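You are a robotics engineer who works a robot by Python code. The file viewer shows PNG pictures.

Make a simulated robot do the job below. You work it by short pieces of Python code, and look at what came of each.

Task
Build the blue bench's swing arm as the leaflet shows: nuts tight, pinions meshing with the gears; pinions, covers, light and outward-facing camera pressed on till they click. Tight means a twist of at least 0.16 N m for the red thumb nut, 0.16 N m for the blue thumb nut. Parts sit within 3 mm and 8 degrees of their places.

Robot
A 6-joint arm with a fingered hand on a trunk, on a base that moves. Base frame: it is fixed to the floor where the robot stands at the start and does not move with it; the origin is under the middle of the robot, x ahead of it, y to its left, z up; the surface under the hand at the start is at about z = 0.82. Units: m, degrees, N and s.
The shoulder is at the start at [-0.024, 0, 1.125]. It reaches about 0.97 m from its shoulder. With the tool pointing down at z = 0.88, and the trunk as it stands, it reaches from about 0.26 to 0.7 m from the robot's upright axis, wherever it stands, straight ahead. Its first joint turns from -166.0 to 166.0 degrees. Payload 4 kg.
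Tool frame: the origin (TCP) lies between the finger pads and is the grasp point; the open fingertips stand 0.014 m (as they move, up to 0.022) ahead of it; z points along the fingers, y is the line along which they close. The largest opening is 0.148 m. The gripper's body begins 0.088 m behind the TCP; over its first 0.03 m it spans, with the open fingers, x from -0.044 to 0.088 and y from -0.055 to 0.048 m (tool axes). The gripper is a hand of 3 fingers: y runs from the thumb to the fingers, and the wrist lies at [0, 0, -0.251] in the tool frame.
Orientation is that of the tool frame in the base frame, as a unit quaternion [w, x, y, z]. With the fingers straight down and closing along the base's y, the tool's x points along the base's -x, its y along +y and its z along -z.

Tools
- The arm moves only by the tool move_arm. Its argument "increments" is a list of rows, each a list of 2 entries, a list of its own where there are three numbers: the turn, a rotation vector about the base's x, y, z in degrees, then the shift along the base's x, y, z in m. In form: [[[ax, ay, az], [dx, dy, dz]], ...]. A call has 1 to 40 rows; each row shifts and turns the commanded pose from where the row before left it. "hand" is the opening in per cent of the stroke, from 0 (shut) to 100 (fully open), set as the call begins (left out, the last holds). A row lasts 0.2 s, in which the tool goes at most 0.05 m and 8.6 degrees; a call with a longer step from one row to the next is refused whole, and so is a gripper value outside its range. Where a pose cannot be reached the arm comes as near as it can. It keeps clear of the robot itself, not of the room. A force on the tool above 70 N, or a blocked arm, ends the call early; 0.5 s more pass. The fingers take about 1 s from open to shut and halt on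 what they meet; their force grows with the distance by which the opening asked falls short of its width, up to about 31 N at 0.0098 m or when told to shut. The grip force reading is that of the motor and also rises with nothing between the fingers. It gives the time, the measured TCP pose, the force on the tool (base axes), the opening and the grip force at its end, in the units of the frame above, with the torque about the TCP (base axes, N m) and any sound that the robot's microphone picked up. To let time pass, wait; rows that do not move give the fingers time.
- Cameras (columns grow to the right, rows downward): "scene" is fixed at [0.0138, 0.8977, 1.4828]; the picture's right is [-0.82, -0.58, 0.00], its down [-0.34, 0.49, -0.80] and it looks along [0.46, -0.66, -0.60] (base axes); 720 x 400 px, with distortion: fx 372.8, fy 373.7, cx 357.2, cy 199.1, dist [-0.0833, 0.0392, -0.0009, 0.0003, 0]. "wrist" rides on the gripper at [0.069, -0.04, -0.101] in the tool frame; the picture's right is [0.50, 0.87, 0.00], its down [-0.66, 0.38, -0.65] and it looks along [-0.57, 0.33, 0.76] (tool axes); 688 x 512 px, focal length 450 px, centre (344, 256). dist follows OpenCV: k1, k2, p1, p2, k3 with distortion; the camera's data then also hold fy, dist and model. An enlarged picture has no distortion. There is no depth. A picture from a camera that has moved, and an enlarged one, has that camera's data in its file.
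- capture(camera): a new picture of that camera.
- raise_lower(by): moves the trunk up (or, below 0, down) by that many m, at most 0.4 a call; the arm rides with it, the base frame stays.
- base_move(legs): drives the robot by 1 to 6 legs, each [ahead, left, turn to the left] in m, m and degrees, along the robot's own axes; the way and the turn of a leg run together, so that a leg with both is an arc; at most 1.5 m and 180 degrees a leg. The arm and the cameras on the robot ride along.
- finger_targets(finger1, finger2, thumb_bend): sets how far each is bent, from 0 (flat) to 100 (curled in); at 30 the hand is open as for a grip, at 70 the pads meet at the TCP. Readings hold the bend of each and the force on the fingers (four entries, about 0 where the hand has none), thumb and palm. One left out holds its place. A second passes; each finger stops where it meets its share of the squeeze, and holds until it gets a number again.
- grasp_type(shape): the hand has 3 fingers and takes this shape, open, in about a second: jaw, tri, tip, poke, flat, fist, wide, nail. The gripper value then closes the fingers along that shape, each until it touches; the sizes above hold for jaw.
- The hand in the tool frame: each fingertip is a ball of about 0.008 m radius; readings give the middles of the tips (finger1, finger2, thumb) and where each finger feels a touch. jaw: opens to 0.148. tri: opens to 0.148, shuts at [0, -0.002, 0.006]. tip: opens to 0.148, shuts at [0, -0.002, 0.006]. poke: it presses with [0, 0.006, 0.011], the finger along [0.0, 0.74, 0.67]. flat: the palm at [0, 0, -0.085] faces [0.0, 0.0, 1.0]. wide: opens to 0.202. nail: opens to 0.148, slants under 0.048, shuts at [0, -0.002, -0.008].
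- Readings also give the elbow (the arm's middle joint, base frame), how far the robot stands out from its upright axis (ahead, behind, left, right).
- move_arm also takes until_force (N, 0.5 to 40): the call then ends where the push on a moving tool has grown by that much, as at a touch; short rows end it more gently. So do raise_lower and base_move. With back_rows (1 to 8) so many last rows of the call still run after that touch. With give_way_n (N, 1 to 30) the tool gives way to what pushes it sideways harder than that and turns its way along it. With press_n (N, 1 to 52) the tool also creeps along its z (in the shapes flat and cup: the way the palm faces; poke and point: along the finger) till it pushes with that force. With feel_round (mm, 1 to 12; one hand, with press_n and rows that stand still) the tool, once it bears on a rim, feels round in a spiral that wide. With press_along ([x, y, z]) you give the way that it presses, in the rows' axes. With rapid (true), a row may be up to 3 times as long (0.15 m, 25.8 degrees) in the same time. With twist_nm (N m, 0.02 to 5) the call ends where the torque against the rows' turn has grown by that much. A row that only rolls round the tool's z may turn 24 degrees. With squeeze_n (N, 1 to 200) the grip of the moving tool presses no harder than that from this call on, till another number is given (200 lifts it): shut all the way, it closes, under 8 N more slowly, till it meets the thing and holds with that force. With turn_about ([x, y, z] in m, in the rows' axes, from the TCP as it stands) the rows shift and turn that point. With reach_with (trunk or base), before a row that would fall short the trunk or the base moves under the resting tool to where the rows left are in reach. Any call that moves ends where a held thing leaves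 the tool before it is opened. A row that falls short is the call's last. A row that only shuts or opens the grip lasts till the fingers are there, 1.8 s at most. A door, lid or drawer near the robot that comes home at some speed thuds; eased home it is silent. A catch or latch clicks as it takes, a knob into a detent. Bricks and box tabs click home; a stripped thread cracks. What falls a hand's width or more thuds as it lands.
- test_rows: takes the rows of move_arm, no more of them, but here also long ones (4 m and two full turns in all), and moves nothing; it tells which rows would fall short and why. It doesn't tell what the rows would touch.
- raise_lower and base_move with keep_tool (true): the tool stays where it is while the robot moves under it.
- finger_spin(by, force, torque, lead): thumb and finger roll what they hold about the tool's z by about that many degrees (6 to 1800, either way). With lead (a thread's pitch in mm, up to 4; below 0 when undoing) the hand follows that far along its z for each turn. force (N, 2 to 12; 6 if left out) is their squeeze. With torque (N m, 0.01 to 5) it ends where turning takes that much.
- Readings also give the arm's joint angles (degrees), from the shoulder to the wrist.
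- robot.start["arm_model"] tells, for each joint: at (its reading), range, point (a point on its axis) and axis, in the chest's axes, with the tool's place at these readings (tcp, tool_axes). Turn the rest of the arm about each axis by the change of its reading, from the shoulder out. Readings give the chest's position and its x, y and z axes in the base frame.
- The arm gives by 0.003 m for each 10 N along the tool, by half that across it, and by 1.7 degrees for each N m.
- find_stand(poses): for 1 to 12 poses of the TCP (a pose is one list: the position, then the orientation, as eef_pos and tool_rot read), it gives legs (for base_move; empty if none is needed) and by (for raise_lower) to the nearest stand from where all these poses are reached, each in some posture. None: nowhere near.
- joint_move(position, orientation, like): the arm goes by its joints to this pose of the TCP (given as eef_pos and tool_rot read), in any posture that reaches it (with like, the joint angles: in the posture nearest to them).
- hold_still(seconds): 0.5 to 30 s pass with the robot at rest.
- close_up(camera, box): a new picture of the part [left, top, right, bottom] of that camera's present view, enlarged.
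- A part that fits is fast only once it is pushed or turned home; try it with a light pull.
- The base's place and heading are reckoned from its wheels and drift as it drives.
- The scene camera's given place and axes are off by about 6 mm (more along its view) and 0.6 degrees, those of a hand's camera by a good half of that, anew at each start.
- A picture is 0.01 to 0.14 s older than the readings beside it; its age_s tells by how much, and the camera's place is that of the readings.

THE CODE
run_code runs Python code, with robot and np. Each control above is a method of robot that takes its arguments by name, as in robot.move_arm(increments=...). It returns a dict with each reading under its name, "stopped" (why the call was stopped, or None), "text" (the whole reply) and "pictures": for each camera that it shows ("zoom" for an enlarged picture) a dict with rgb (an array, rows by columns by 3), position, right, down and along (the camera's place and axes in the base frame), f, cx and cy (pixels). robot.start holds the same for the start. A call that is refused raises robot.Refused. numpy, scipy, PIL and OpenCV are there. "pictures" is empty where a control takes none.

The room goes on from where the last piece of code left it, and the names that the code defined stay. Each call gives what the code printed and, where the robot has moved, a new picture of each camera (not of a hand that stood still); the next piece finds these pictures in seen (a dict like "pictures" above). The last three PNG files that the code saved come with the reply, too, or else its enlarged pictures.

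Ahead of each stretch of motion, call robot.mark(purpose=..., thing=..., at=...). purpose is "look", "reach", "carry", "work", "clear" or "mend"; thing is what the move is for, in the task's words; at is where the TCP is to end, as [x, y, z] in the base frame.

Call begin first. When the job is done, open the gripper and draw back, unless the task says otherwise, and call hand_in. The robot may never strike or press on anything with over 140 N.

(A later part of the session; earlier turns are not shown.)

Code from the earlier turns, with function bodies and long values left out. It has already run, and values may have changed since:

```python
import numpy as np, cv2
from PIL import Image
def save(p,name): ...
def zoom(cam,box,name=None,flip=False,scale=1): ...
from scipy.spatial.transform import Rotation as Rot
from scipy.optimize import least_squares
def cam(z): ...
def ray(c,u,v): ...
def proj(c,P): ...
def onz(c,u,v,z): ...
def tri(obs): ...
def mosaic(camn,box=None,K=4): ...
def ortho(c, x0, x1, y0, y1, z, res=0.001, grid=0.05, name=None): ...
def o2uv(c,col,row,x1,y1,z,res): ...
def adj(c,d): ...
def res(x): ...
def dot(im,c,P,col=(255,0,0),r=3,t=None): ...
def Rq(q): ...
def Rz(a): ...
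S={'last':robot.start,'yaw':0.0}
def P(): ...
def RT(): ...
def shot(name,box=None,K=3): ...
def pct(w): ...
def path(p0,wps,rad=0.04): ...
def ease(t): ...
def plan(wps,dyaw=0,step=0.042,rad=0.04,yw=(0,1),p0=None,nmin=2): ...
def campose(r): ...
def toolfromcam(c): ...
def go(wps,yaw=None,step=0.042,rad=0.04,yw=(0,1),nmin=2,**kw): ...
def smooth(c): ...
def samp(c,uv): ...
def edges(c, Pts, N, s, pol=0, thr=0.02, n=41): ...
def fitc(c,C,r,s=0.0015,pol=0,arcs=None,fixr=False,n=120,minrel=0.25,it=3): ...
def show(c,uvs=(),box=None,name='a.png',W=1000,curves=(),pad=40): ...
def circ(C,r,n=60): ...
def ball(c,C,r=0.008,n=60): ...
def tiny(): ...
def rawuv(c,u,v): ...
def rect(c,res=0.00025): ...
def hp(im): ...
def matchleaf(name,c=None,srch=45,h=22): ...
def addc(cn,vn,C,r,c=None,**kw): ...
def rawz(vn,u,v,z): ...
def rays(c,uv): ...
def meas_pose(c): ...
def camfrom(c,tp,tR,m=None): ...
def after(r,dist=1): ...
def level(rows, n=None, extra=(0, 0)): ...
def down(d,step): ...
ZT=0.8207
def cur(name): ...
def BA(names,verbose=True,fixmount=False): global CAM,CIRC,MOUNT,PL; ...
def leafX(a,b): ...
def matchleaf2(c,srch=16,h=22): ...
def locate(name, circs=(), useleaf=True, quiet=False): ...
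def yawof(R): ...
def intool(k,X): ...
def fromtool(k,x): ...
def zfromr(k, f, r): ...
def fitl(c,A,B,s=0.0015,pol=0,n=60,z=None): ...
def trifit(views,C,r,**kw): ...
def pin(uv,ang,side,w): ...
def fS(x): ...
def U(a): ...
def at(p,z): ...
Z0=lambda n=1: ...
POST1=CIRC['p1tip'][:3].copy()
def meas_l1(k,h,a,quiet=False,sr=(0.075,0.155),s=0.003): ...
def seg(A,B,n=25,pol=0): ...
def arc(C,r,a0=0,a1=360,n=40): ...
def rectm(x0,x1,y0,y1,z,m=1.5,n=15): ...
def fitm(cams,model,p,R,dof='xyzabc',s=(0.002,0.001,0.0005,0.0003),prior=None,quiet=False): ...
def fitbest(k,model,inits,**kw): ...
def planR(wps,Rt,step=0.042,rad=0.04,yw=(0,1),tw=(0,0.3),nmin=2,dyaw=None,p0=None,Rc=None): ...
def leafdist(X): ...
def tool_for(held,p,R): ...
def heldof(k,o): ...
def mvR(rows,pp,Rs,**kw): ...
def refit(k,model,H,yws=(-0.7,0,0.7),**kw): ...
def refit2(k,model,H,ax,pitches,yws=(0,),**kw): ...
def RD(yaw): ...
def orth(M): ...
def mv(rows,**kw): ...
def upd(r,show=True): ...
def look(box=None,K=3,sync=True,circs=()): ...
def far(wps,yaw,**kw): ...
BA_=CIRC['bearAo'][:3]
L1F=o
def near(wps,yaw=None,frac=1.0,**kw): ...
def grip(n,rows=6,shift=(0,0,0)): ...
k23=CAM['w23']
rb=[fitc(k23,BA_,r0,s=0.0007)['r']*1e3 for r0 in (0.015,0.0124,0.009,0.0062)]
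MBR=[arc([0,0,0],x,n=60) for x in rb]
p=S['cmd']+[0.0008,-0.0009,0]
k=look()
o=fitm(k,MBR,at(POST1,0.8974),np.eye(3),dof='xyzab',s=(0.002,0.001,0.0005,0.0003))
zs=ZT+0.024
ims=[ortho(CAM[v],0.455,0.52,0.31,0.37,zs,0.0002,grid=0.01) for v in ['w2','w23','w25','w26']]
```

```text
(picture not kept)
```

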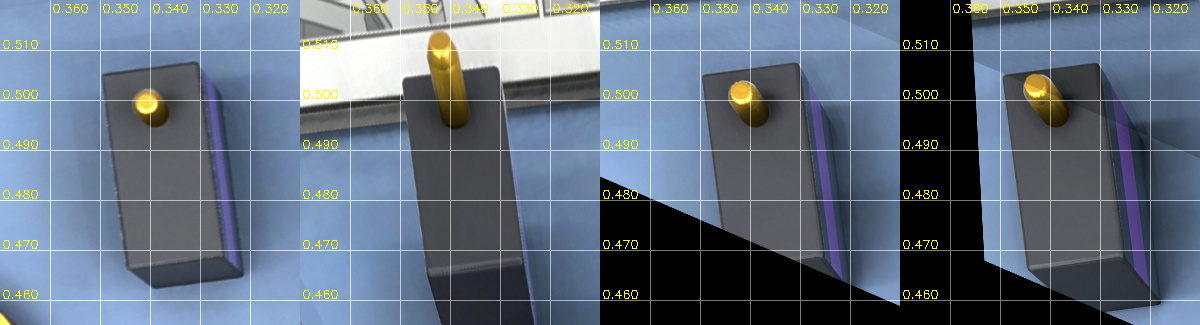

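```python
MS0=rectm(-19.8,19.8,-9.8,9.8,0,m=2,n=20)+[arc([11,0,0],3.0,120,240,15)]
cs=[CAM[v] for v in ['w2','w23','w25','w26','w27']]
o=fitm(cs,MS0,[0.4865,0.3372,0.8449],Rz(7),dof='xyzc',s=(0.001,0.0007,0.0005));print(o['res'])
SVA=o
def rectify(c,O,ex,ey,a0,a1,b0,b1,res=0.0001,gain=1.8):
    a=np.arange(a0,a1,res);b=np.arange(b1,b0,-res);B,A=np.meshgrid(b,a,indexing='ij')
    uv=proj(c,O+A[...,None]*ex+B[...,None]*ey).astype(np.float32)-0.5
    im=np.clip(cv2.remap(np.ascontiguousarray(c['rgb']),uv[...,0],uv[...,1],cv2.INTER_LINEAR)*gain,0,255).astype(np.uint8);ov=im.copy()
    for g in np.arange(np.ceil(a0/0.005)*0.005,a1,0.005): q=int(round((g-a0)/res));cv2.line(ov,(q,0),(q,im.shape[0]),(255,255,255),1);cv2.putText(im,'%.0f'%(g*1e3),(q+1,10),0,0.35,(255,255,0),1)
    for g in np.arange(np.ceil(b0/0.005)*0.005,b1,0.005): q=int(round((b1-g)/res));cv2.line(ov,(0,q),(im.shape[1],q),(255,255,255),1);cv2.putText(im,'%.0f'%(g*1e3),(1,q-1),0,0.35,(255,255,0),1)
    return cv2.addWeighted(ov,0.25,im,0.75,0)
ex,ey,ez=o['R'].T
a=rectify(CAM['w6'],o['p']+0.010*ey,ex,ez,-0.025,0.025,-0.03,0.012);b=rectify(CAM['w10'],o['p']+0.010*ey,ex,ez,-0.025,0.025,-0.03,0.012)
c=rectify(CAM['w26'],o['p'],ex,ey,-0.025,0.025,-0.021,0.021);d=rectify(CAM['w23'],o['p']+0.011*ex,ey,ez,-0.025,0.025,-0.03,0.012)
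Image.fromarray(np.vstack([np.hstack([a[:420,:500],b[:420,:500]]),np.hstack([c[:420,:500],d[:420,:500]])])).save('a.png')
```

```text
fit p [0.48713 0.33776 0.84407] yaw 7.41 zaxis deg [0. 0.] inl 280 / 475 rms 0.060 sd [0.04 0.03 0.06 1.75]
{0: (32, -0.15), 1: (89, -0.0), 2: (6, -0.18), 3: (93, -0.0), 4: (60, -0.03)}
at 87 s; pictures: a.png
```

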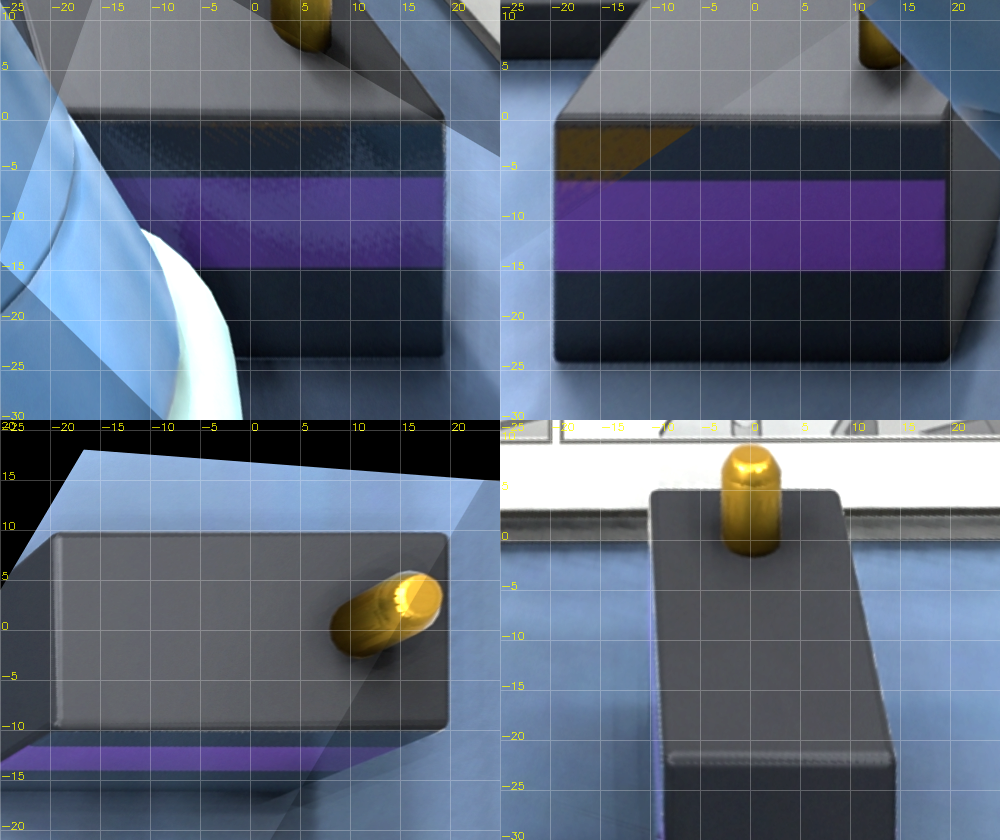

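```python
ZT=0.820
MSV=rectm(-19.8,19.8,-9.8,9.8,0,m=2,n=20)+[arc([11,0,0],3.0,0,360,30)]+[seg([-18,s*10,z],[18,s*10,z],20) for s in(1,-1) for z in(-6,-15)]
def handpts(p,R,rs=(0.009,0.009,0.04)):
    out=[]
    for rt,a in zip(rs,(30,150,-90)):
        e=np.array([np.cos(np.radians(a)),np.sin(np.radians(a)),0])
        dip=np.interp(rt,[0.008,0.0255,0.0347,0.082],[0.026,0.0425,0.0495,0.078]);pip=np.interp(rt,[0.008,0.0255,0.0347,0.082],[0.045,0.054,0.0587,0.070])
        for r_,z_,b in[(rt,0.006,0.009),(dip,-0.011,0.0105),((dip+pip)/2,-0.026,0.0105),(pip,-0.042,0.011),(0.04,-0.092,0.014)]: out.append(np.r_[p+R@(e*r_+[0,0,z_]),b])
    out.append(np.r_[p+R@[0.073,-0.042,-0.104],0.022])
    return np.array(out)
gs=SVA['p']-0.017*SVA['R'][:,1];ys=SVA['yaw']-180
hp_=handpts(at(gs,0.8435),RD(ys));print(gs,(leafdist(hp_[:,:3])-hp_[:,3]).round(3))
robot.mark(purpose='reach',thing='servo for the first link',at=list(at(gs,0.8435)))
r=upd(robot.finger_targets(finger1=69,finger2=69,thumb_bend=53));print(r['fingertips'],r['bend'])
r=far([at(gs,0.957),at(gs,0.874)],ys,rad=0.04,yw=(0,0.75),squeeze_n=10)
print(r['fingertips'])
k=look()
def svmodel(k,p,R):
    v=R.T@(k['p']-p);side=1 if v[1]>0 else -1;a=np.degrees(np.arctan2(v[1],v[0]-0.011))
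    m=rectm(-19.8,19.8,-9.8,9.8,0,m=2,n=20)+[arc([11,0,0],3.0,a-70,a+70,20)]
    if abs(v[1])>0.02: m+=[seg([-18,side*10,z],[18,side*10,z],20) for z in(-6,-15)]
    return m
o=fitm(k,svmodel(k,SVA['p'],SVA['R']),SVA['p'],SVA['R'],dof='xyc');print(intool(k,o['p']),o['res'])
```

```text
[0.48932499 0.32089738 0.84406824] [0.032 0.026 0.026 0.027 0.053 0.046 0.066 0.081 0.095 0.113 0.04  0.047
 0.054 0.062 0.084 0.018]
t 88.0 F [1.0, 0.2, 0.0] M [-0.02, -0.01, 0.01] op 0.0323 g 0.1 ff [0.0, 0.0, 0.0, 0.0] q [-6, 9, 129, -1, 34, -30] ['mean force: [-0.06, 0.04, -0.12]']
[[0.0113, 0.0058, 0.0068], [-0.0116, 0.0066, 0.0072], [-0.0002, -0.0405, 0.0056]] [67.0, 66.0, 53.0]
t 93.5 F [-0.5, 0.1, 0.1] M [0.0, -0.02, 0.0] op 0.0307 g 0.1 ff [0.0, 0.1, 0.0, 0.1] q [-17, 24, 124, -5, 25, 104] []
  aim [0.4893 0.3209 0.874 ] -172.56 | meas [0.4892 0.3194 0.8744] d mm [-0.2 -1.5  0.4] yaw -172.20 tilt [-0.35  0.02]
[[0.0096, 0.0049, 0.0066], [-0.0081, 0.0048, 0.0061], [-0.0002, -0.0405, 0.0056]]
locate w28 leaf 8 shift [-1.07  0.27  0.11] [-0.    0.01 -0.01] rms 0.31 TCP [0.4881  0.31965 0.87454] tilt [-0.37  0.02] yaw -172.20
  actual-command mm [-1.2 -1.2  0.5]
fit p [0.48652 0.33764 0.84407] yaw 7.51 zaxis deg [0. 0.] inl 74 / 100 rms 0.079 sd [0.07 0.04 4.08]
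[ 0.00106139 -0.01799973  0.03048309] {0: (20, -0.02), 1: (20, 0.08), 2: (12, 0.12), 3: (12, -0.13), 4: (10, 0.08)}
at 94 s; pictures: scene, wrist, t.png
```

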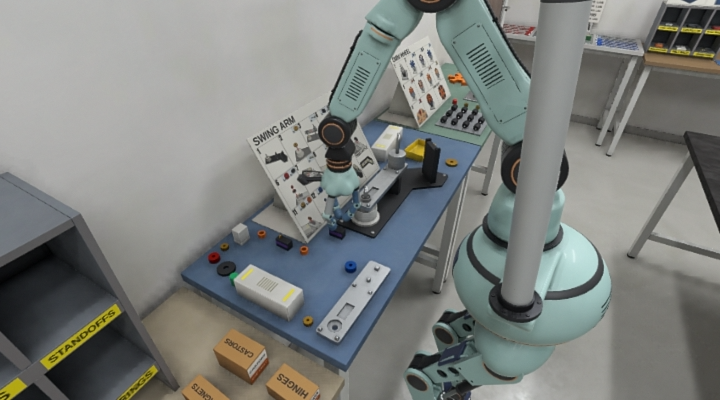

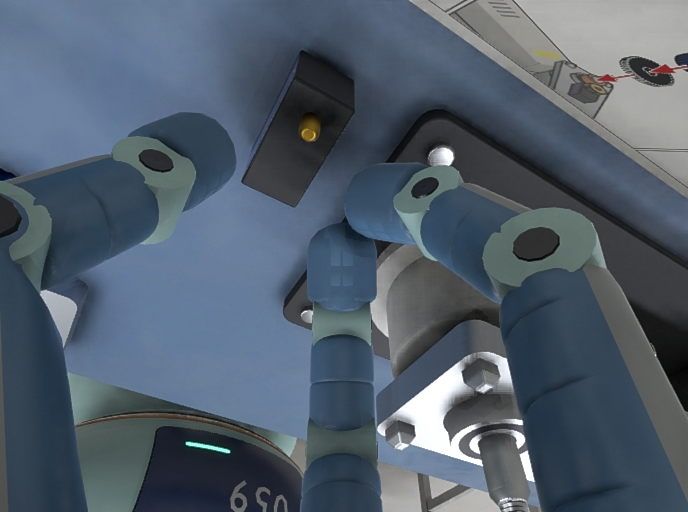

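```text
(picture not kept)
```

```python
p=S['cmd']+[-0.0008,0.0008,0]
r=near([at(p,0.865),at(p,0.8437)],yaw=-172.5,step=0.008,rad=0.005)
k=look(box=[115,85,573,426])
o=fitm(k,svmodel(k,SVA['p'],SVA['R']),SVA['p'],SVA['R'],dof='xyzc');e=intool(k,o['p']);print(e,o['res'])
if abs(e[0])<0.003 and abs(e[1]+0.017)<0.003 and max(r['finger forces'])<0.5:
    r=upd(robot.finger_targets(thumb_bend=70));print(r['fingertips'],r['bend'],r.get('touch'))
```

```text
t 95.0 F [-0.4, -0.9, 0.1] M [-0.04, 0.03, 0.01] op 0.0307 g 0.1 ff [0.0, 0.0, 0.0, 0.0] q [-17, 29, 124, -7, 20, 107] []
  aim [0.4873 0.3204 0.8437] -172.5 | meas [0.4867 0.3211 0.8437] d mm [-0.6  0.6  0. ] yaw -172.69 tilt [ 0.22 -0.12]
locate w29 leaf 0 shift [0. 0. 0.] [0. 0. 0.] rms 0.00 TCP [0.48674 0.3211  0.84374] tilt [ 0.22 -0.12] yaw -172.69
  actual-command mm [-1.4 -0.2  0.4]
fit p [0.48587 0.33629 0.84271] yaw 7.28 zaxis deg [0. 0.] inl 66 / 140 rms 0.056 sd [0.18 0.12 0.25 4.44]
[ 0.0010722  -0.0151815   0.00099362] {0: (20, -0.01), 1: (4, 0.2), 2: (20, -0.01), 3: (15, 0.05), 4: (7, 0.23), 5: (0, -0.3), 6: (0, 0.22)}
t 96.3 F [-0.4, -0.6, 0.2] M [0.03, -0.02, -0.04] op 0.0193 g 2.4 ff [1.1, 1.4, 2.8, 0.1] q [-17, 29, 124, -7, 20, 107] ['mean force: [-0.06, -0.16, 0.14]']
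[[0.0092, 0.0062, 0.0059], [-0.0079, 0.0063, 0.0062], [-0.0003, -0.0274, 0.0096]] [69.0, 69.0, 64.0] [[0.0092, -0.0013, 0.0058], [-0.0082, -0.0003, 0.0053], [-0.0003, -0.0211, 0.0108]]
at 96 s; pictures: scene, wrist, t.png
```

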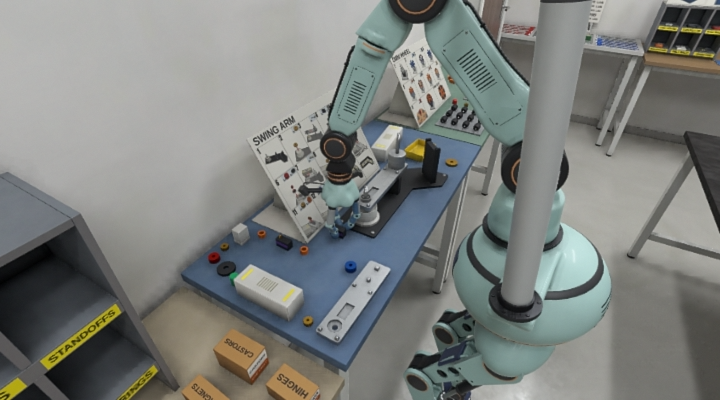

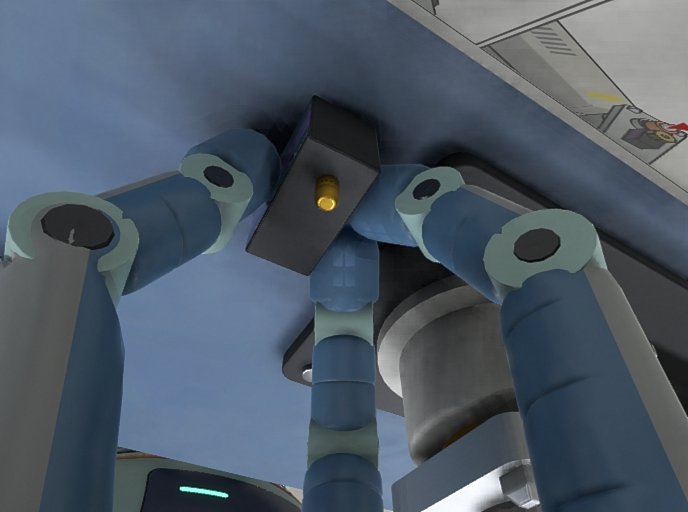

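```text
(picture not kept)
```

```python
r=mv(Z0(3));print(r['fingertips'],r['bend'],r.get('touch'))
k=look(box=[115,40,573,381],K=4)
MSE=lambda: [seg([20,s*9.7,-2],[20,s*9.7,-22],15) for s in(1,-1)]+[seg([19.8,-8,-23.8],[19.8,8,-23.8],12)]
def svfit(k,p,R,rolls=(0,),dys=(0,),dzs=(0,)):
    inits=[(p+R@[0,dy*1e-3,dz*1e-3],R@Rot.from_rotvec([np.radians(a),0,0]).as_matrix()) for a in rolls for dy in dys for dz in dzs]
    m=svmodel(k,p,R)[:5]+MSE()
    return fitbest(k,m,inits,s=(0.0015,0.001,0.0005))
o=svfit(k,fromtool(k,[0.001,-0.011,0.0]),Rz(7.3),rolls=(-8,-4,0,4,8),dys=(-1.5,0,1.5));print(intool(k,o['p']),o['res'])
show(k,[],curves=o['curves'],W=700,pad=150);
```

```text
t 97.0 F [0.4, 0.4, 0.5] M [0.04, -0.03, 0.03] op 0.0177 g 6.6 ff [3.9, 2.9, 6.6, 0.1] q [-17, 29, 124, -7, 20, 107] ['mean force: [0.0, -0.13, 0.26]']
  aim [0.4867 0.3211 0.8437] -172.69 | meas [0.4868 0.321  0.8442] d mm [ 0.  -0.1  0.5] yaw -172.70 tilt [ 0.3 -0.1]
[[0.0071, 0.005, 0.0059], [-0.0087, 0.0048, 0.0056], [0.0004, -0.0266, 0.0107]] [69.0, 69.0, 65.0] [[0.0078, -0.0011, 0.0069], [-0.0089, -0.0008, 0.0062], [0.0001, -0.0212, 0.0099]]
locate w30 leaf 0 shift [0. 0. 0.] [0. 0. 0.] rms 0.00 TCP [0.48677 0.32103 0.8442 ] tilt [ 0.3 -0.1] yaw -172.70
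  actual-command mm [-1.  -0.2  0.8]
fit p [0.48753 0.33307 0.84524] yaw 7.55 zaxis deg [-2.3   2.15] inl 118 / 142 rms 0.062 sd [0.09 0.06 0.15 8.02 3.2  3.98]
[ 0.00229121 -0.01184499 -0.00106073] {0: (12, -0.02), 1: (20, 0.01), 2: (20, 0.0), 3: (20, -0.04), 4: (10, 0.09), 5: (10, 0.01), 6: (14, -0.01), 7: (12, 0.0)}
at 97 s; pictures: scene, wrist, t.png, a.png
```

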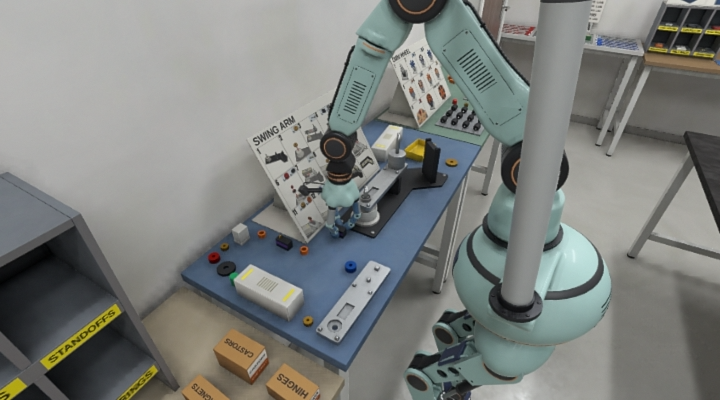

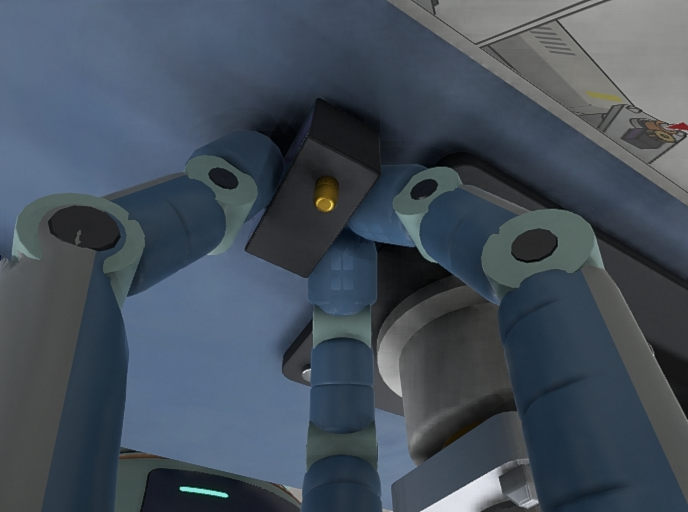

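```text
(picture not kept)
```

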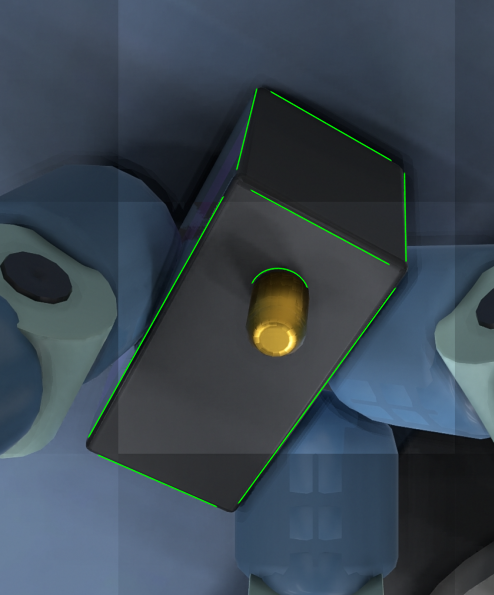

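```python
H=heldof(k,o)
slot1=L1F['p']+L1F['R']@[0.0425,0,0];print(slot1)
pt,Rt=tool_for(H,slot1+[0,0,0.024+0.008],Rz(L1F['yaw']+180));print(pt,yawof(Rt),np.degrees(Rt[:2,2]))
robot.mark(purpose='carry',thing='servo into the first link',at=list(pt-[0,0,0.012]))
r=far([at(S['tc'],0.975),at(pt,0.975),pt],-83,Rt=Rt,rad=0.035,step=0.03,yw=(0.15,0.8),tw=(0.1,0.6))
print(r['fingertips'],r['bend'],r.get('touch'))
k=look(K=4)
o=svfit(k,fromtool(k,H['p']),k['TR']@H['R'],rolls=(-4,0,4),dys=(-1,0,1));print(intool(k,o['p']),o['res'])
ML1a=[seg([-20,28,0],[120,28,0],60),seg([-20,-28,0],[120,-28,0],60)]+rectm(22,63,-10.5,10.5,0)
ol=fitm(k,ML1a,L1F['p'],L1F['R'],dof='xyc',s=(0.0007,0.0004));print(ol['res'])
show(k,[],curves=o['curves']+ol['curves'][2:],W=900,pad=150);
```

```text
[0.47203876 0.19718996 0.89105591]
[0.48402969 0.19632048 0.92159299] -82.94177214840006 [-2.0574214  -1.99147254]
t 101.8 F [0.5, 0.3, 0.2] M [0.03, -0.01, 0.03] op 0.0177 g 6.3 ff [3.6, 2.8, 6.6, 0.0] q [0, 16, 126, -4, 32, -4] []
  aim [0.484  0.1963 0.9216] -82.94 | meas [0.4852 0.1961 0.922 ] d mm [ 1.1 -0.2  0.4] yaw -82.77 tilt [-2.2  -1.89]
[[0.0071, 0.005, 0.0059], [-0.0087, 0.0048, 0.0056], [0.0004, -0.0266, 0.0107]] [69.0, 69.0, 65.0] [[0.0076, -0.001, 0.0059], [-0.0091, -0.0013, 0.0056], [-0.0002, -0.0207, 0.0097]]
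locate w31 leaf 38 shift [ 0.24  0.16 -0.03] [ 0.04 -0.02 -0.01] rms 0.34 TCP [0.4854  0.19624 0.92195] tilt [-2.18 -1.86] yaw -82.78
  actual-command mm [ 1.4 -0.1  0.4]
fit p [0.47302 0.19748 0.92302] yaw 97.37 zaxis deg [-1.43  2.31] inl 113 / 142 rms 0.055 sd [0.05 0.09 0.13 3.91 5.43 3.4 ]
[ 0.00275126 -0.01216251 -0.00064455] {0: (9, -0.15), 1: (16, 0.02), 2: (20, -0.01), 3: (20, -0.02), 4: (6, 0.13), 5: (15, 0.01), 6: (15, 0.04), 7: (12, 0.0)}
fit p [0.46668 0.23922 0.89098] yaw -82.78 zaxis deg [-0.03  0.1 ] inl 69 / 180 rms 0.080 sd [0.04 0.06 0.89]
{0: (32, -0.02), 1: (21, 0.13), 2: (10, 0.02), 3: (5, 0.09), 4: (0, -0.22), 5: (1, -0.21)}
at 102 s; pictures: scene, wrist, t.png, a.png
```

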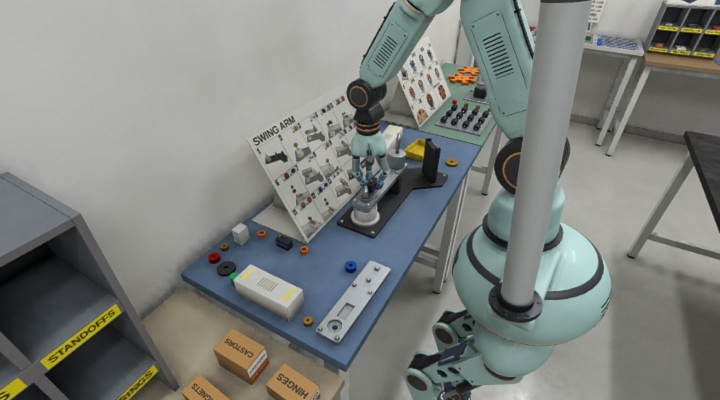

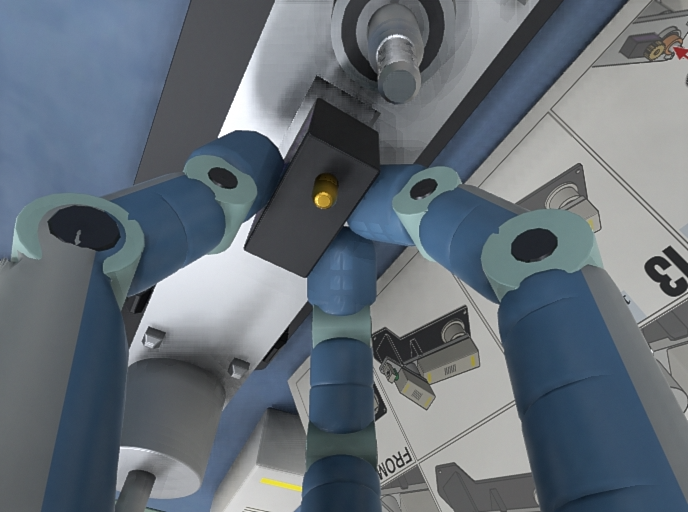

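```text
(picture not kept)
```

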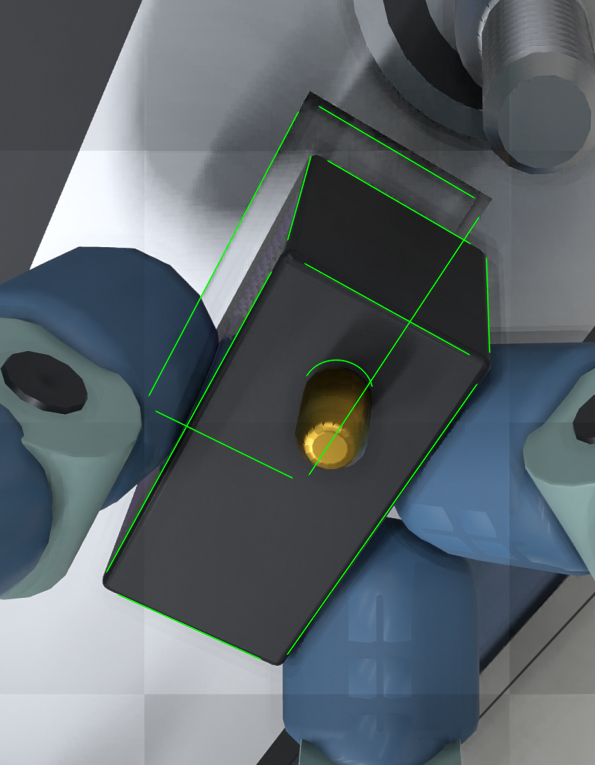

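```python
def rbox(c,p,R,lo,hi,rho,n=20,m=1.5,inner=False):
    lo=np.array(lo,float)+rho;hi=np.array(hi,float)-rho;v=R.T@(c['p']-p)*1e3;out=[]
    for ax in range(3):
        i,j=[a for a in range(3) if a!=ax]
        for si in (-1,1):
            for sj in (-1,1):
                A=np.zeros(3);A[i]=hi[i] if si>0 else lo[i];A[j]=hi[j] if sj>0 else lo[j];d=v-A
                vi=si*d[i]>rho;vj=sj*d[j]>rho
                if vi!=vj:
                    N=np.zeros(3);N[i]=-d[j];N[j]=d[i];N/=np.linalg.norm(N)
                    if N[i]*si+N[j]*sj<0:N=-N
                elif vi and inner:
                    N=np.zeros(3);N[i]=si*0.707;N[j]=sj*0.707
                else: continue
                A=A+N*rho;B=A.copy();A[ax]=lo[ax]+m;B[ax]=hi[ax]-m;out.append(seg(A,B,n))
    return out
def cylsil(c,p,R,C,r,z0,z1,n=10):
    v=R.T@(c['p']-p)*1e3-np.array([C[0],C[1],0]);a=np.arctan2(v[1],v[0]);b=np.arccos(r/np.hypot(v[0],v[1]))
    return [seg([C[0]+r*np.cos(a+s*b),C[1]+r*np.sin(a+s*b),z0],[C[0]+r*np.cos(a+s*b),C[1]+r*np.sin(a+s*b),z1],n) for s in(1,-1)]
SP=dict(L=20,W=10,rho=0.8,sx=11,rs=2.85,zt=8.3,rt=1.9)
def svmodel(c,p,R):
    v=R.T@(c['p']-p);side=1 if v[1]>0 else -1;a=np.degrees(np.arctan2(v[1],v[0]-0.011))
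    m=rbox(c,p,R,[-SP['L'],-SP['W'],-24],[SP['L'],SP['W'],0],SP['rho'])+[arc([SP['sx'],0,0],SP['rs'],a-70,a+70,20)]+cylsil(c,p,R,[SP['sx'],0],SP['rs'],1,6)
    if abs(v[1])>0.018: m+=[seg([-18,side*SP['W'],z],[18,side*SP['W'],z],20) for z in(-6,-15)]
    return m
def svfit(k,p,R,rolls=(0,),pitches=(0,),dys=(0,),dof='xyzabc'):
    inits=[(p+R@[0,dy*1e-3,0],R@Rot.from_rotvec(np.radians([a,b,0])).as_matrix()) for a in rolls for b in pitches for dy in dys]
    o=fitbest(k,svmodel(k,p,R),inits,s=(0.0015,0.001,0.0005),dof=dof)
    return o
ims=[]
for v in ['w26','w28','w29','w30','w31']:
    c=CAM[v]
    if v in('w26','w28'): p,R=SVA['p'],SVA['R']
    elif v=='w29': p,R=np.array([0.4868,0.3372,0.8438]),SVA['R']
    else: p,R=fromtool(c,H['p']),c['TR']@H['R']
    oo=svfit(c,p,R,rolls=(-2,0,2),dys=(-0.7,0.7));print(v,intool(c,oo['p']).round(5),oo['res'])
    if v in('w29','w31'): ims.append(cv2.resize(show(c,[],curves=oo['curves'],W=800,pad=60,name=None),(500,680)))
Image.fromarray(np.clip(np.hstack(ims)*1.5,0,255).astype(np.uint8)).save('a.png')
```

```text
fit p [0.48714 0.33799 0.84377] yaw 7.44 zaxis deg [-0.04  0.46] inl 145 / 200 rms 0.046 sd [0.18 0.13 0.26 4.75 7.24 2.62]
w26 [0.06813 0.07545 0.06156] {0: (18, -0.04), 1: (20, -0.02), 2: (14, 0.0), 3: (1, -0.24), 4: (1, -0.24), 5: (19, -0.0), 6: (20, -0.0), 7: (2, -0.16), 8: (10, 0.07), 9: (20, -0.0), 10: (20, 0.03)}
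fit p [0.48678 0.33749 0.84404] yaw 7.50 zaxis deg [-2.62  3.95] inl 129 / 200 rms 0.057 sd [0.17 0.07 0.38 2.84 6.78 1.65]
w28 [ 0.00131 -0.01782  0.03051] {0: (0, 0.39), 1: (17, -0.01), 2: (8, -0.17), 3: (16, 0.02), 4: (20, -0.0), 5: (3, -0.36), 6: (12, -0.09), 7: (6, 0.12), 8: (8, 0.13), 9: (20, 0.01), 10: (19, 0.0)}
fit p [0.48713 0.33713 0.8452 ] yaw 7.49 zaxis deg [-1.92 -0.32] inl 167 / 200 rms 0.053 sd [0.09 0.05 0.14 3.46 4.89 1.76]
w29 [ 0.00244 -0.01585 -0.0015 ] {0: (11, 0.09), 1: (15, -0.06), 2: (20, 0.01), 3: (20, -0.02), 4: (17, 0.0), 5: (10, -0.14), 6: (14, -0.03), 7: (10, -0.11), 8: (10, 0.06), 9: (20, 0.0), 10: (20, -0.01)}
fit p [0.48772 0.33289 0.84551] yaw 8.26 zaxis deg [-1.85  2.93] inl 132 / 200 rms 0.071 sd [0.1  0.07 0.17 4.05 3.6  2.69]
w30 [ 0.00246 -0.01164 -0.00133] {0: (14, 0.11), 1: (9, 0.1), 2: (20, 0.01), 3: (20, -0.04), 4: (6, 0.12), 5: (11, -0.14), 6: (16, 0.01), 7: (10, -0.01), 8: (3, 0.19), 9: (11, -0.1), 10: (12, -0.08)}
fit p [0.47314 0.19737 0.92339] yaw 97.47 zaxis deg [-1.66  1.5 ] inl 148 / 200 rms 0.055 sd [0.05 0.08 0.12 3.25 3.04 2.02]
w31 [ 0.00261 -0.01207 -0.00101] {0: (13, -0.0), 1: (14, 0.02), 2: (20, 0.01), 3: (20, -0.01), 4: (17, 0.01), 5: (12, -0.1), 6: (17, -0.0), 7: (10, -0.04), 8: (3, 0.16), 9: (12, -0.01), 10: (10, -0.09)}
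at 102 s; pictures: a.png
```

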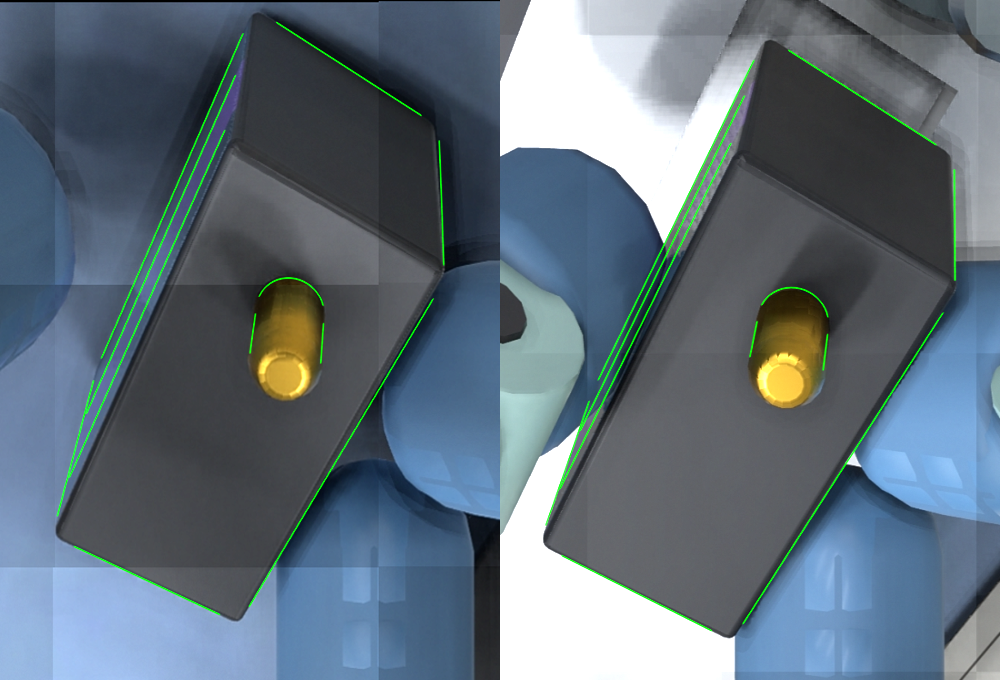

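```python
c=CAM['w29'];p,R=np.array([0.48713,0.33713,0.8452]),Rz(7.49)@Rot.from_rotvec(np.radians([0,-1.9,0])).as_matrix()
oo=fitm(c,svmodel(c,p,R),p,R,s=(0.0004,0.0003))
for i,m in enumerate(svmodel(c,p,R)): print(i,(m[0][0]*1e3).round(1),(m[0][-1]*1e3).round(1),oo['res'][i])
# raw edge points, then fit sizes with the servo flat
def edgepts(c,model,p,R,si=0.0004):
    out=[]
    for m in model:
        X=p+m[0]@R.T;T=m[1]@R.T;N=np.cross(X-c['p'],T);N/=np.linalg.norm(N,axis=1)[:,None];off,stg=edges(c,X,N,si);ok=(stg>0.004)&(np.abs(off)<si*0.9)
        Q=X+N*off[:,None];Nn=np.cross(Q-c['p'],T);Nn/=np.linalg.norm(Nn,axis=1)[:,None];out.append((ok,Q,Nn))
    return out
data=[]
for v,(p_,R_) in {'w29':(oo['p'],oo['R']),'w26':(np.array([0.48714,0.33799,0.84377]),Rz(7.44)),'w25':(np.array([0.48714,0.33799,0.84377]),Rz(7.44))}.items():
    c=CAM[v];data.append((c,p_,R_,edgepts(c,svmodel(c,p_,R_),p_,R_)))
keys=['L','W','rho','sx','rs'];SP0=dict(SP)
def f(x):
    for kk,val in zip(keys,x[:5]):SP[kk]=SP0[kk]+val
    r=[x[:5]/[0.3,0.3,0.3,0.2,0.2]]
    for j,(c,p_,R_,E) in enumerate(data):
        d=x[9:12] if j==0 else x[12+3*(j-1):15+3*(j-1)];pp_=np.array([0.48714,0.3378,0.844])+(x[5:8]+d)*1e-3;RR=Rz(7.45+x[8])
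        r.append(d/(0.8 if j==0 else 0.15))
        for m,(ok,Q,Nn) in zip(svmodel(c,p_,R_),E): r.append((((pp_+m[0]@RR.T-Q)*Nn).sum(1)[ok])*1e3/0.06)
    return np.concatenate(r)
s_=least_squares(f,np.zeros(18),loss='soft_l1');f(s_.x);print(SP,s_.x[5:].round(2),np.median(np.abs(s_.fun)))
for v in ['w29','w30','w31']:
    c=CAM[v]
    if v=='w29': p,R=np.array([0.48714,0.3378,0.844])+(s_.x[5:8]+s_.x[9:12])*1e-3,Rz(7.45)
    else: p,R=fromtool(c,H['p']),c['TR']@H['R']
    oo=svfit(c,p,R,rolls=(-2,0,2),pitches=(0,2),dys=(-0.5,0.5));print(v,intool(c,oo['p']).round(5),oo['res'])
print('bottom centre - slot',((oo['p']+oo['R']@[0,0,-0.024]-(ol['p']+ol['R']@[0.0425,0,0]))*1e3).round(2))
```

```text
fit p [0.48719 0.33714 0.84516] yaw 7.47 zaxis deg [-1.66 -0.25] inl 170 / 200 rms 0.059 sd [0.09 0.06 0.14 3.74 5.09 1.76]
0 [-17.7 -10.   -0.6] [ 17.7 -10.   -0.6] (14, 0.07)
1 [-17.7  10.  -23.3] [ 17.7  10.  -23.3] (14, -0.08)
2 [-19.8  -7.7  -0.3] [-19.8   7.7  -0.3] (20, 0.01)
3 [ 19.9  -7.7 -23.5] [ 19.9   7.7 -23.5] (20, -0.02)
4 [-19.3  10.  -21.7] [-19.3  10.   -2.3] (17, 0.01)
5 [ 19.6  -9.9 -21.7] [19.6 -9.9 -2.3] (10, -0.15)
6 [12.9 -2.2  0. ] [11.   2.8  0. ] (16, -0.02)
7 [10.1  2.7  1. ] [10.1  2.7  6. ] (10, -0.11)
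8 [12.1 -2.6  1. ] [12.1 -2.6  6. ] (10, 0.05)
9 [-18.  10.  -6.] [18. 10. -6.] (20, -0.01)
10 [-18.  10. -15.] [ 18.  10. -15.] (19, -0.01)
{'L': np.float64(19.228825990216126), 'W': np.float64(9.598767156773066), 'rho': np.float64(0.9620233558455229), 'sx': np.float64(10.181236270545789), 'rs': np.float64(2.795260697113985), 'zt': 8.3, 'rt': 1.9} [-3.11 -2.43  6.34 -0.12  5.55  2.83 -1.88 -0.07 -0.08 -0.22  0.04  0.05
  1.44] 0.4352786632793555
fit p [0.48952 0.3382  0.84846] yaw 7.28 zaxis deg [-0.21 -0.05] inl 177 / 200 rms 0.037 sd [0.08 0.04 0.1  2.93 4.09 1.58]
w29 [ 0.00495 -0.0166  -0.00475] {0: (19, -0.01), 1: (14, -0.08), 2: (20, -0.01), 3: (20, 0.01), 4: (17, -0.0), 5: (20, 0.01), 6: (10, 0.02), 7: (10, -0.06), 8: (10, 0.0), 9: (19, 0.01), 10: (18, -0.01)}
fit p [0.49005 0.33414 0.84889] yaw 7.31 zaxis deg [-0.48  2.71] inl 153 / 200 rms 0.051 sd [0.06 0.05 0.1  3.06 2.96 2.14]
w30 [ 0.00495 -0.01258 -0.00469] {0: (12, -0.08), 1: (13, -0.01), 2: (20, -0.01), 3: (20, 0.01), 4: (8, 0.25), 5: (20, 0.01), 6: (16, 0.0), 7: (10, -0.09), 8: (10, 0.03), 9: (13, -0.04), 10: (11, -0.08)}
fit p [0.47213 0.19985 0.92674] yaw 97.15 zaxis deg [-1.66  2.89] inl 161 / 200 rms 0.043 sd [0.05 0.07 0.1  2.9  3.05 1.84]
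w31 [ 0.00511 -0.01291 -0.0044 ] {0: (13, -0.05), 1: (14, 0.01), 2: (20, -0.01), 3: (20, 0.01), 4: (18, 0.0), 5: (20, 0.02), 6: (18, 0.01), 7: (10, -0.06), 8: (8, 0.07), 9: (9, 0.01), 10: (11, -0.05)}
bottom centre - slot [ 0.8   1.57 11.72]
at 102 s; pictures: none, as the robot has not moved
```

```python
SP.update(L=20,W=10,rho=1.0,sx=10.6,rs=2.9)
def svmodel(c,p,R):
    v=R.T@(c['p']-p);side=1 if v[1]>0 else -1;a=np.degrees(np.arctan2(v[1],v[0]-0.011))
    m=rbox(c,p,R,[-SP['L'],-SP['W'],-25],[SP['L'],SP['W'],0],SP['rho'])+[arc([SP['sx'],0,0],SP['rs'],a-70,a+70,20)]+cylsil(c,p,R,[SP['sx'],0],SP['rs'],1,6)
    if abs(v[1])>0.018: m+=[seg([-18,side*SP['W'],z],[18,side*SP['W'],z],20) for z in(-6.24,-15.6)]
    return m
for v in ['w26','w29','w30','w31']:
    c=CAM[v]
    if v in('w26','w29'): p,R=np.array([0.48714,0.3375,0.8445]),Rz(7.45)
    else: p,R=fromtool(c,H['p']),c['TR']@H['R']
    oo=svfit(c,p,R,rolls=(-2,0,2),pitches=(0,2),dys=(-0.5,0.5));print(v,intool(c,oo['p']).round(5))
print('bottom centre - slot',((oo['p']+oo['R']@[0,0,-0.025]-(ol['p']+ol['R']@[0.0425,0,0]))*1e3).round(2))
```

```text
fit p [0.48743 0.33797 0.84406] yaw 7.40 zaxis deg [0.1  0.01] inl 178 / 200 rms 0.048 sd [0.12 0.09 0.19 3.32 5.03 2.06]
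w26 [0.06795 0.07566 0.06128]
fit p [0.48719 0.33705 0.84477] yaw 7.28 zaxis deg [-0.18 -0.01] inl 178 / 200 rms 0.040 sd [0.08 0.04 0.1  2.91 4.   1.59]
w29 [ 0.00248 -0.01577 -0.00106]
fit p [0.48775 0.33283 0.84519] yaw 7.33 zaxis deg [-0.45  2.74] inl 145 / 200 rms 0.054 sd [0.07 0.05 0.1  3.17 2.95 2.29]
w30 [ 0.00248 -0.01158 -0.00101]
fit p [0.47326 0.19741 0.92309] yaw 97.18 zaxis deg [-1.72  2.91] inl 164 / 200 rms 0.052 sd [0.05 0.07 0.1  2.76 2.97 1.84]
w31 [ 0.00265 -0.01194 -0.00071]
bottom centre - slot [ 1.98 -0.92  7.07]
at 102 s; pictures: none, as the robot has not moved
```

```python
H=heldof(k,oo);slot1=ol['p']+ol['R']@[0.0425,0,0]
pt,Rt=tool_for(H,slot1+[0,0,0.025+0.0015],Rz(ol['yaw']+180));print(pt-S['cmd'])
r=near([pt+[0,0,0.002],pt],Rt=Rt,step=0.002,rad=0.001,tw=(0,0.7),yw=(0,0.7),post=Z0(1))
k=look(K=4)
oo=svfit(k,fromtool(k,H['p']),k['TR']@H['R'],rolls=(-1,1),pitches=(0,),dys=(-0.3,0.3))
ol=fitm(k,ML1a,L1F['p'],L1F['R'],dof='xyc',s=(0.0007,0.0004));print(ol['res'])
print('bottom centre - slot',((oo['p']+oo['R']@[0,0,-0.025]-(ol['p']+ol['R']@[0.0425,0,0]))*1e3).round(2))
show(k,[],curves=oo['curves'][:1],W=700,pad=400);
```

```text
[-0.00127444 -0.00027932 -0.00595077]
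t 103.1 F [0.6, -0.1, -0.1] M [0.0, 0.0, -0.01] op 0.0177 g 6.4 ff [3.6, 2.8, 6.4, 0.0] q [1, 18, 125, 2, 34, -10] []
  aim [0.4841 0.196  0.916 ] -82.78 | meas [0.4831 0.1955 0.9154] d mm [-1.1 -0.5 -0.6] yaw -82.80 tilt [-3.89  0.7 ]
locate w32 leaf 33 shift [ 0.1   0.4  -0.08] [0.01 0.02 0.02] rms 0.38 TCP [0.48316 0.1959  0.91535] tilt [-3.91  0.71] yaw -82.79
  actual-command mm [-0.  -0.1 -0.4]
fit p [0.47105 0.197   0.91689] yaw 97.22 zaxis deg [-0.02  0.37] inl 155 / 200 rms 0.047 sd [0.05 0.07 0.1  3.1  3.03 1.68]
fit p [0.46641 0.2401  0.89098] yaw -82.77 zaxis deg [-0.03  0.1 ] inl 57 / 180 rms 0.079 sd [0.04 0.04 0.67]
{0: (33, 0.02), 1: (3, 0.25), 2: (4, -0.1), 3: (1, 0.17), 4: (15, -0.09), 5: (1, -0.28)}
bottom centre - slot [-0.7  -1.1   0.83]
at 103 s; pictures: scene, wrist, t.png, a.png
```

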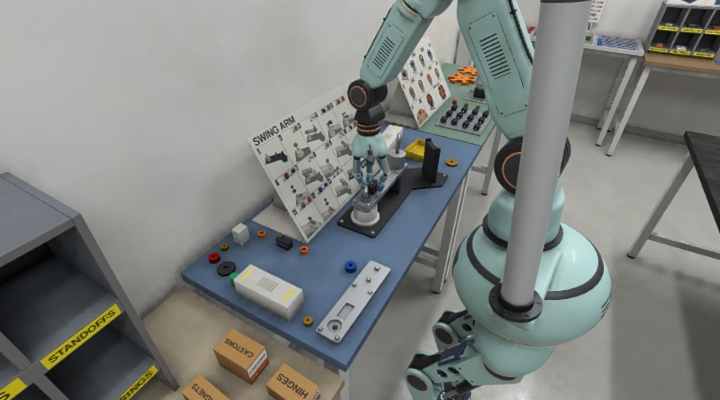

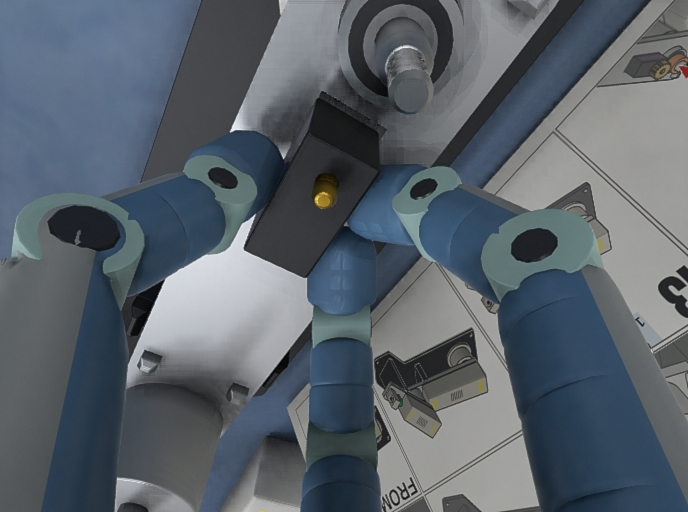

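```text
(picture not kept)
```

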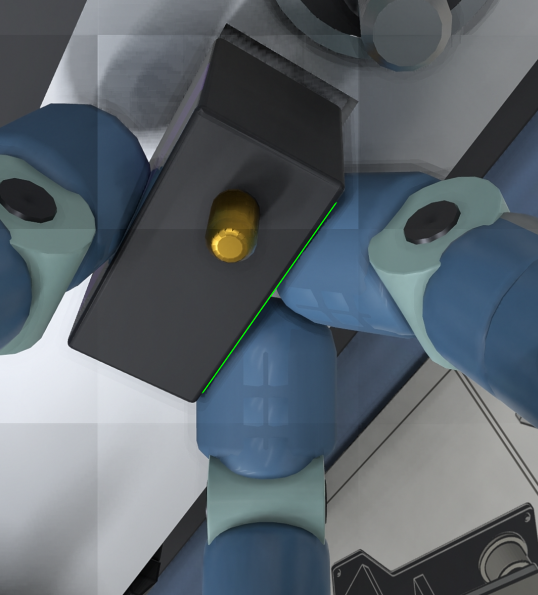

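```python
ex,ey,ez=L1F['R'].T
a=rectify(k,L1F['p'],ex,ey,0.012,0.052,-0.02,0.02,res=0.00005,gain=1.6)
Image.fromarray(a).save('a.png')
b=oo['p']+oo['R']@[0,0,-0.025];print(L1F['R'].T@(b-L1F['p'])*1e3, L1F['R'].T@(k['p']-L1F['p'])*1e3)
```

```text
[42.72609384 -1.01644349  0.82966605] [-18.36165253 -19.66891703 123.26019339]
at 103 s; pictures: a.png
```

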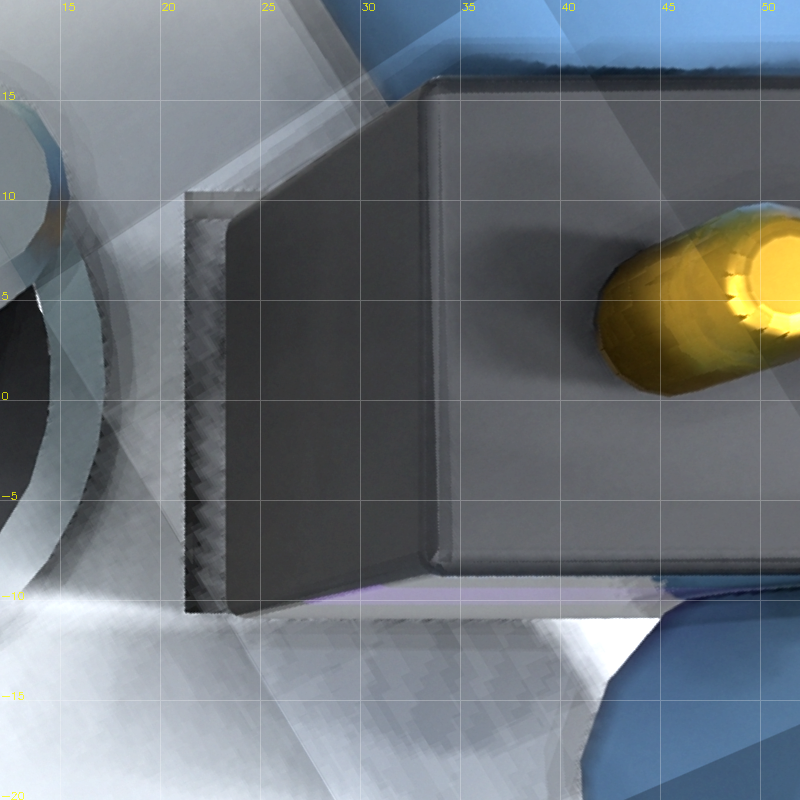

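```python
H=heldof(k,oo)
d=L1F['R']@[-0.0009,0.0009,0]
r=mv([[[0,0,0],list(d*0.6)],[[0,0,0],list(d*0.4)]]+Z0(1)+down(0.007,0.0008),until_force=3)
k=look(K=4)
oo=svfit(k,fromtool(k,H['p']),k['TR']@H['R'],rolls=(-3,0,3),pitches=(-2,0,2),dys=(0,))
b=oo['p']+oo['R']@[0,0,-0.025];print(L1F['R'].T@(b-L1F['p'])*1e3,r.get('touch'))
a=rectify(k,L1F['p'],ex,ey,0.012,0.052,-0.02,0.02,res=0.00007,gain=1.6)
Image.fromarray(a).save('a.png')
```

```text
t 106.0 F [-0.4, 0.0, -1.0] M [-0.01, -0.01, 0.05] op 0.0177 g 6.7 ff [3.7, 2.9, 6.5, 0.0] q [1, 19, 125, 2, 33, -9] []
  aim [0.4839 0.1969 0.9083] -82.79 | meas [0.4836 0.197  0.9092] d mm [-0.3  0.1  0.8] yaw -82.84 tilt [-3.89  0.69]
locate w33 leaf 25 shift [ 0.14 -0.09 -0.35] [0.   0.01 0.02] rms 0.29 TCP [0.48378 0.19686 0.90884] tilt [-3.89  0.7 ] yaw -82.82
  actual-command mm [-0.2 -0.1  0.2]
fit p [0.47152 0.19774 0.91026] yaw 96.95 zaxis deg [-0.63  0.18] inl 137 / 200 rms 0.056 sd [0.07 0.09 0.16 3.85 3.68 2.35]
[41.9897551  -0.18401906 -5.79528314] [[0.008, -0.0014, 0.0064], [-0.0087, -0.0012, 0.0062], [0.0003, -0.0211, 0.0098]]
at 106 s; pictures: scene, wrist, t.png, a.png
```

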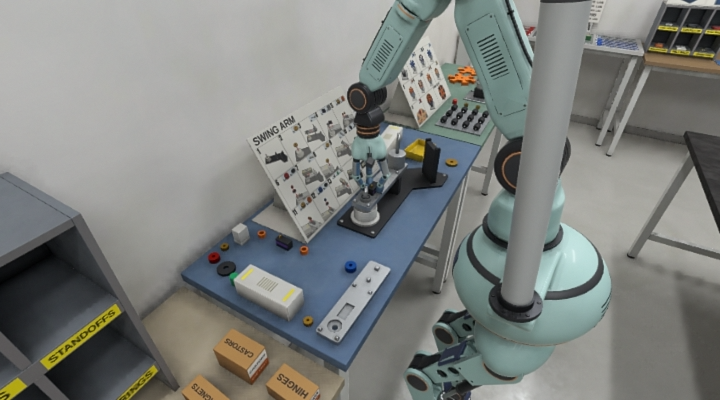

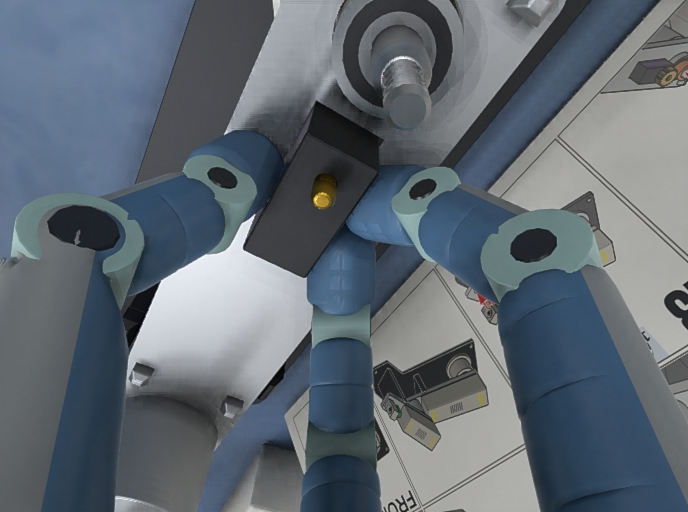

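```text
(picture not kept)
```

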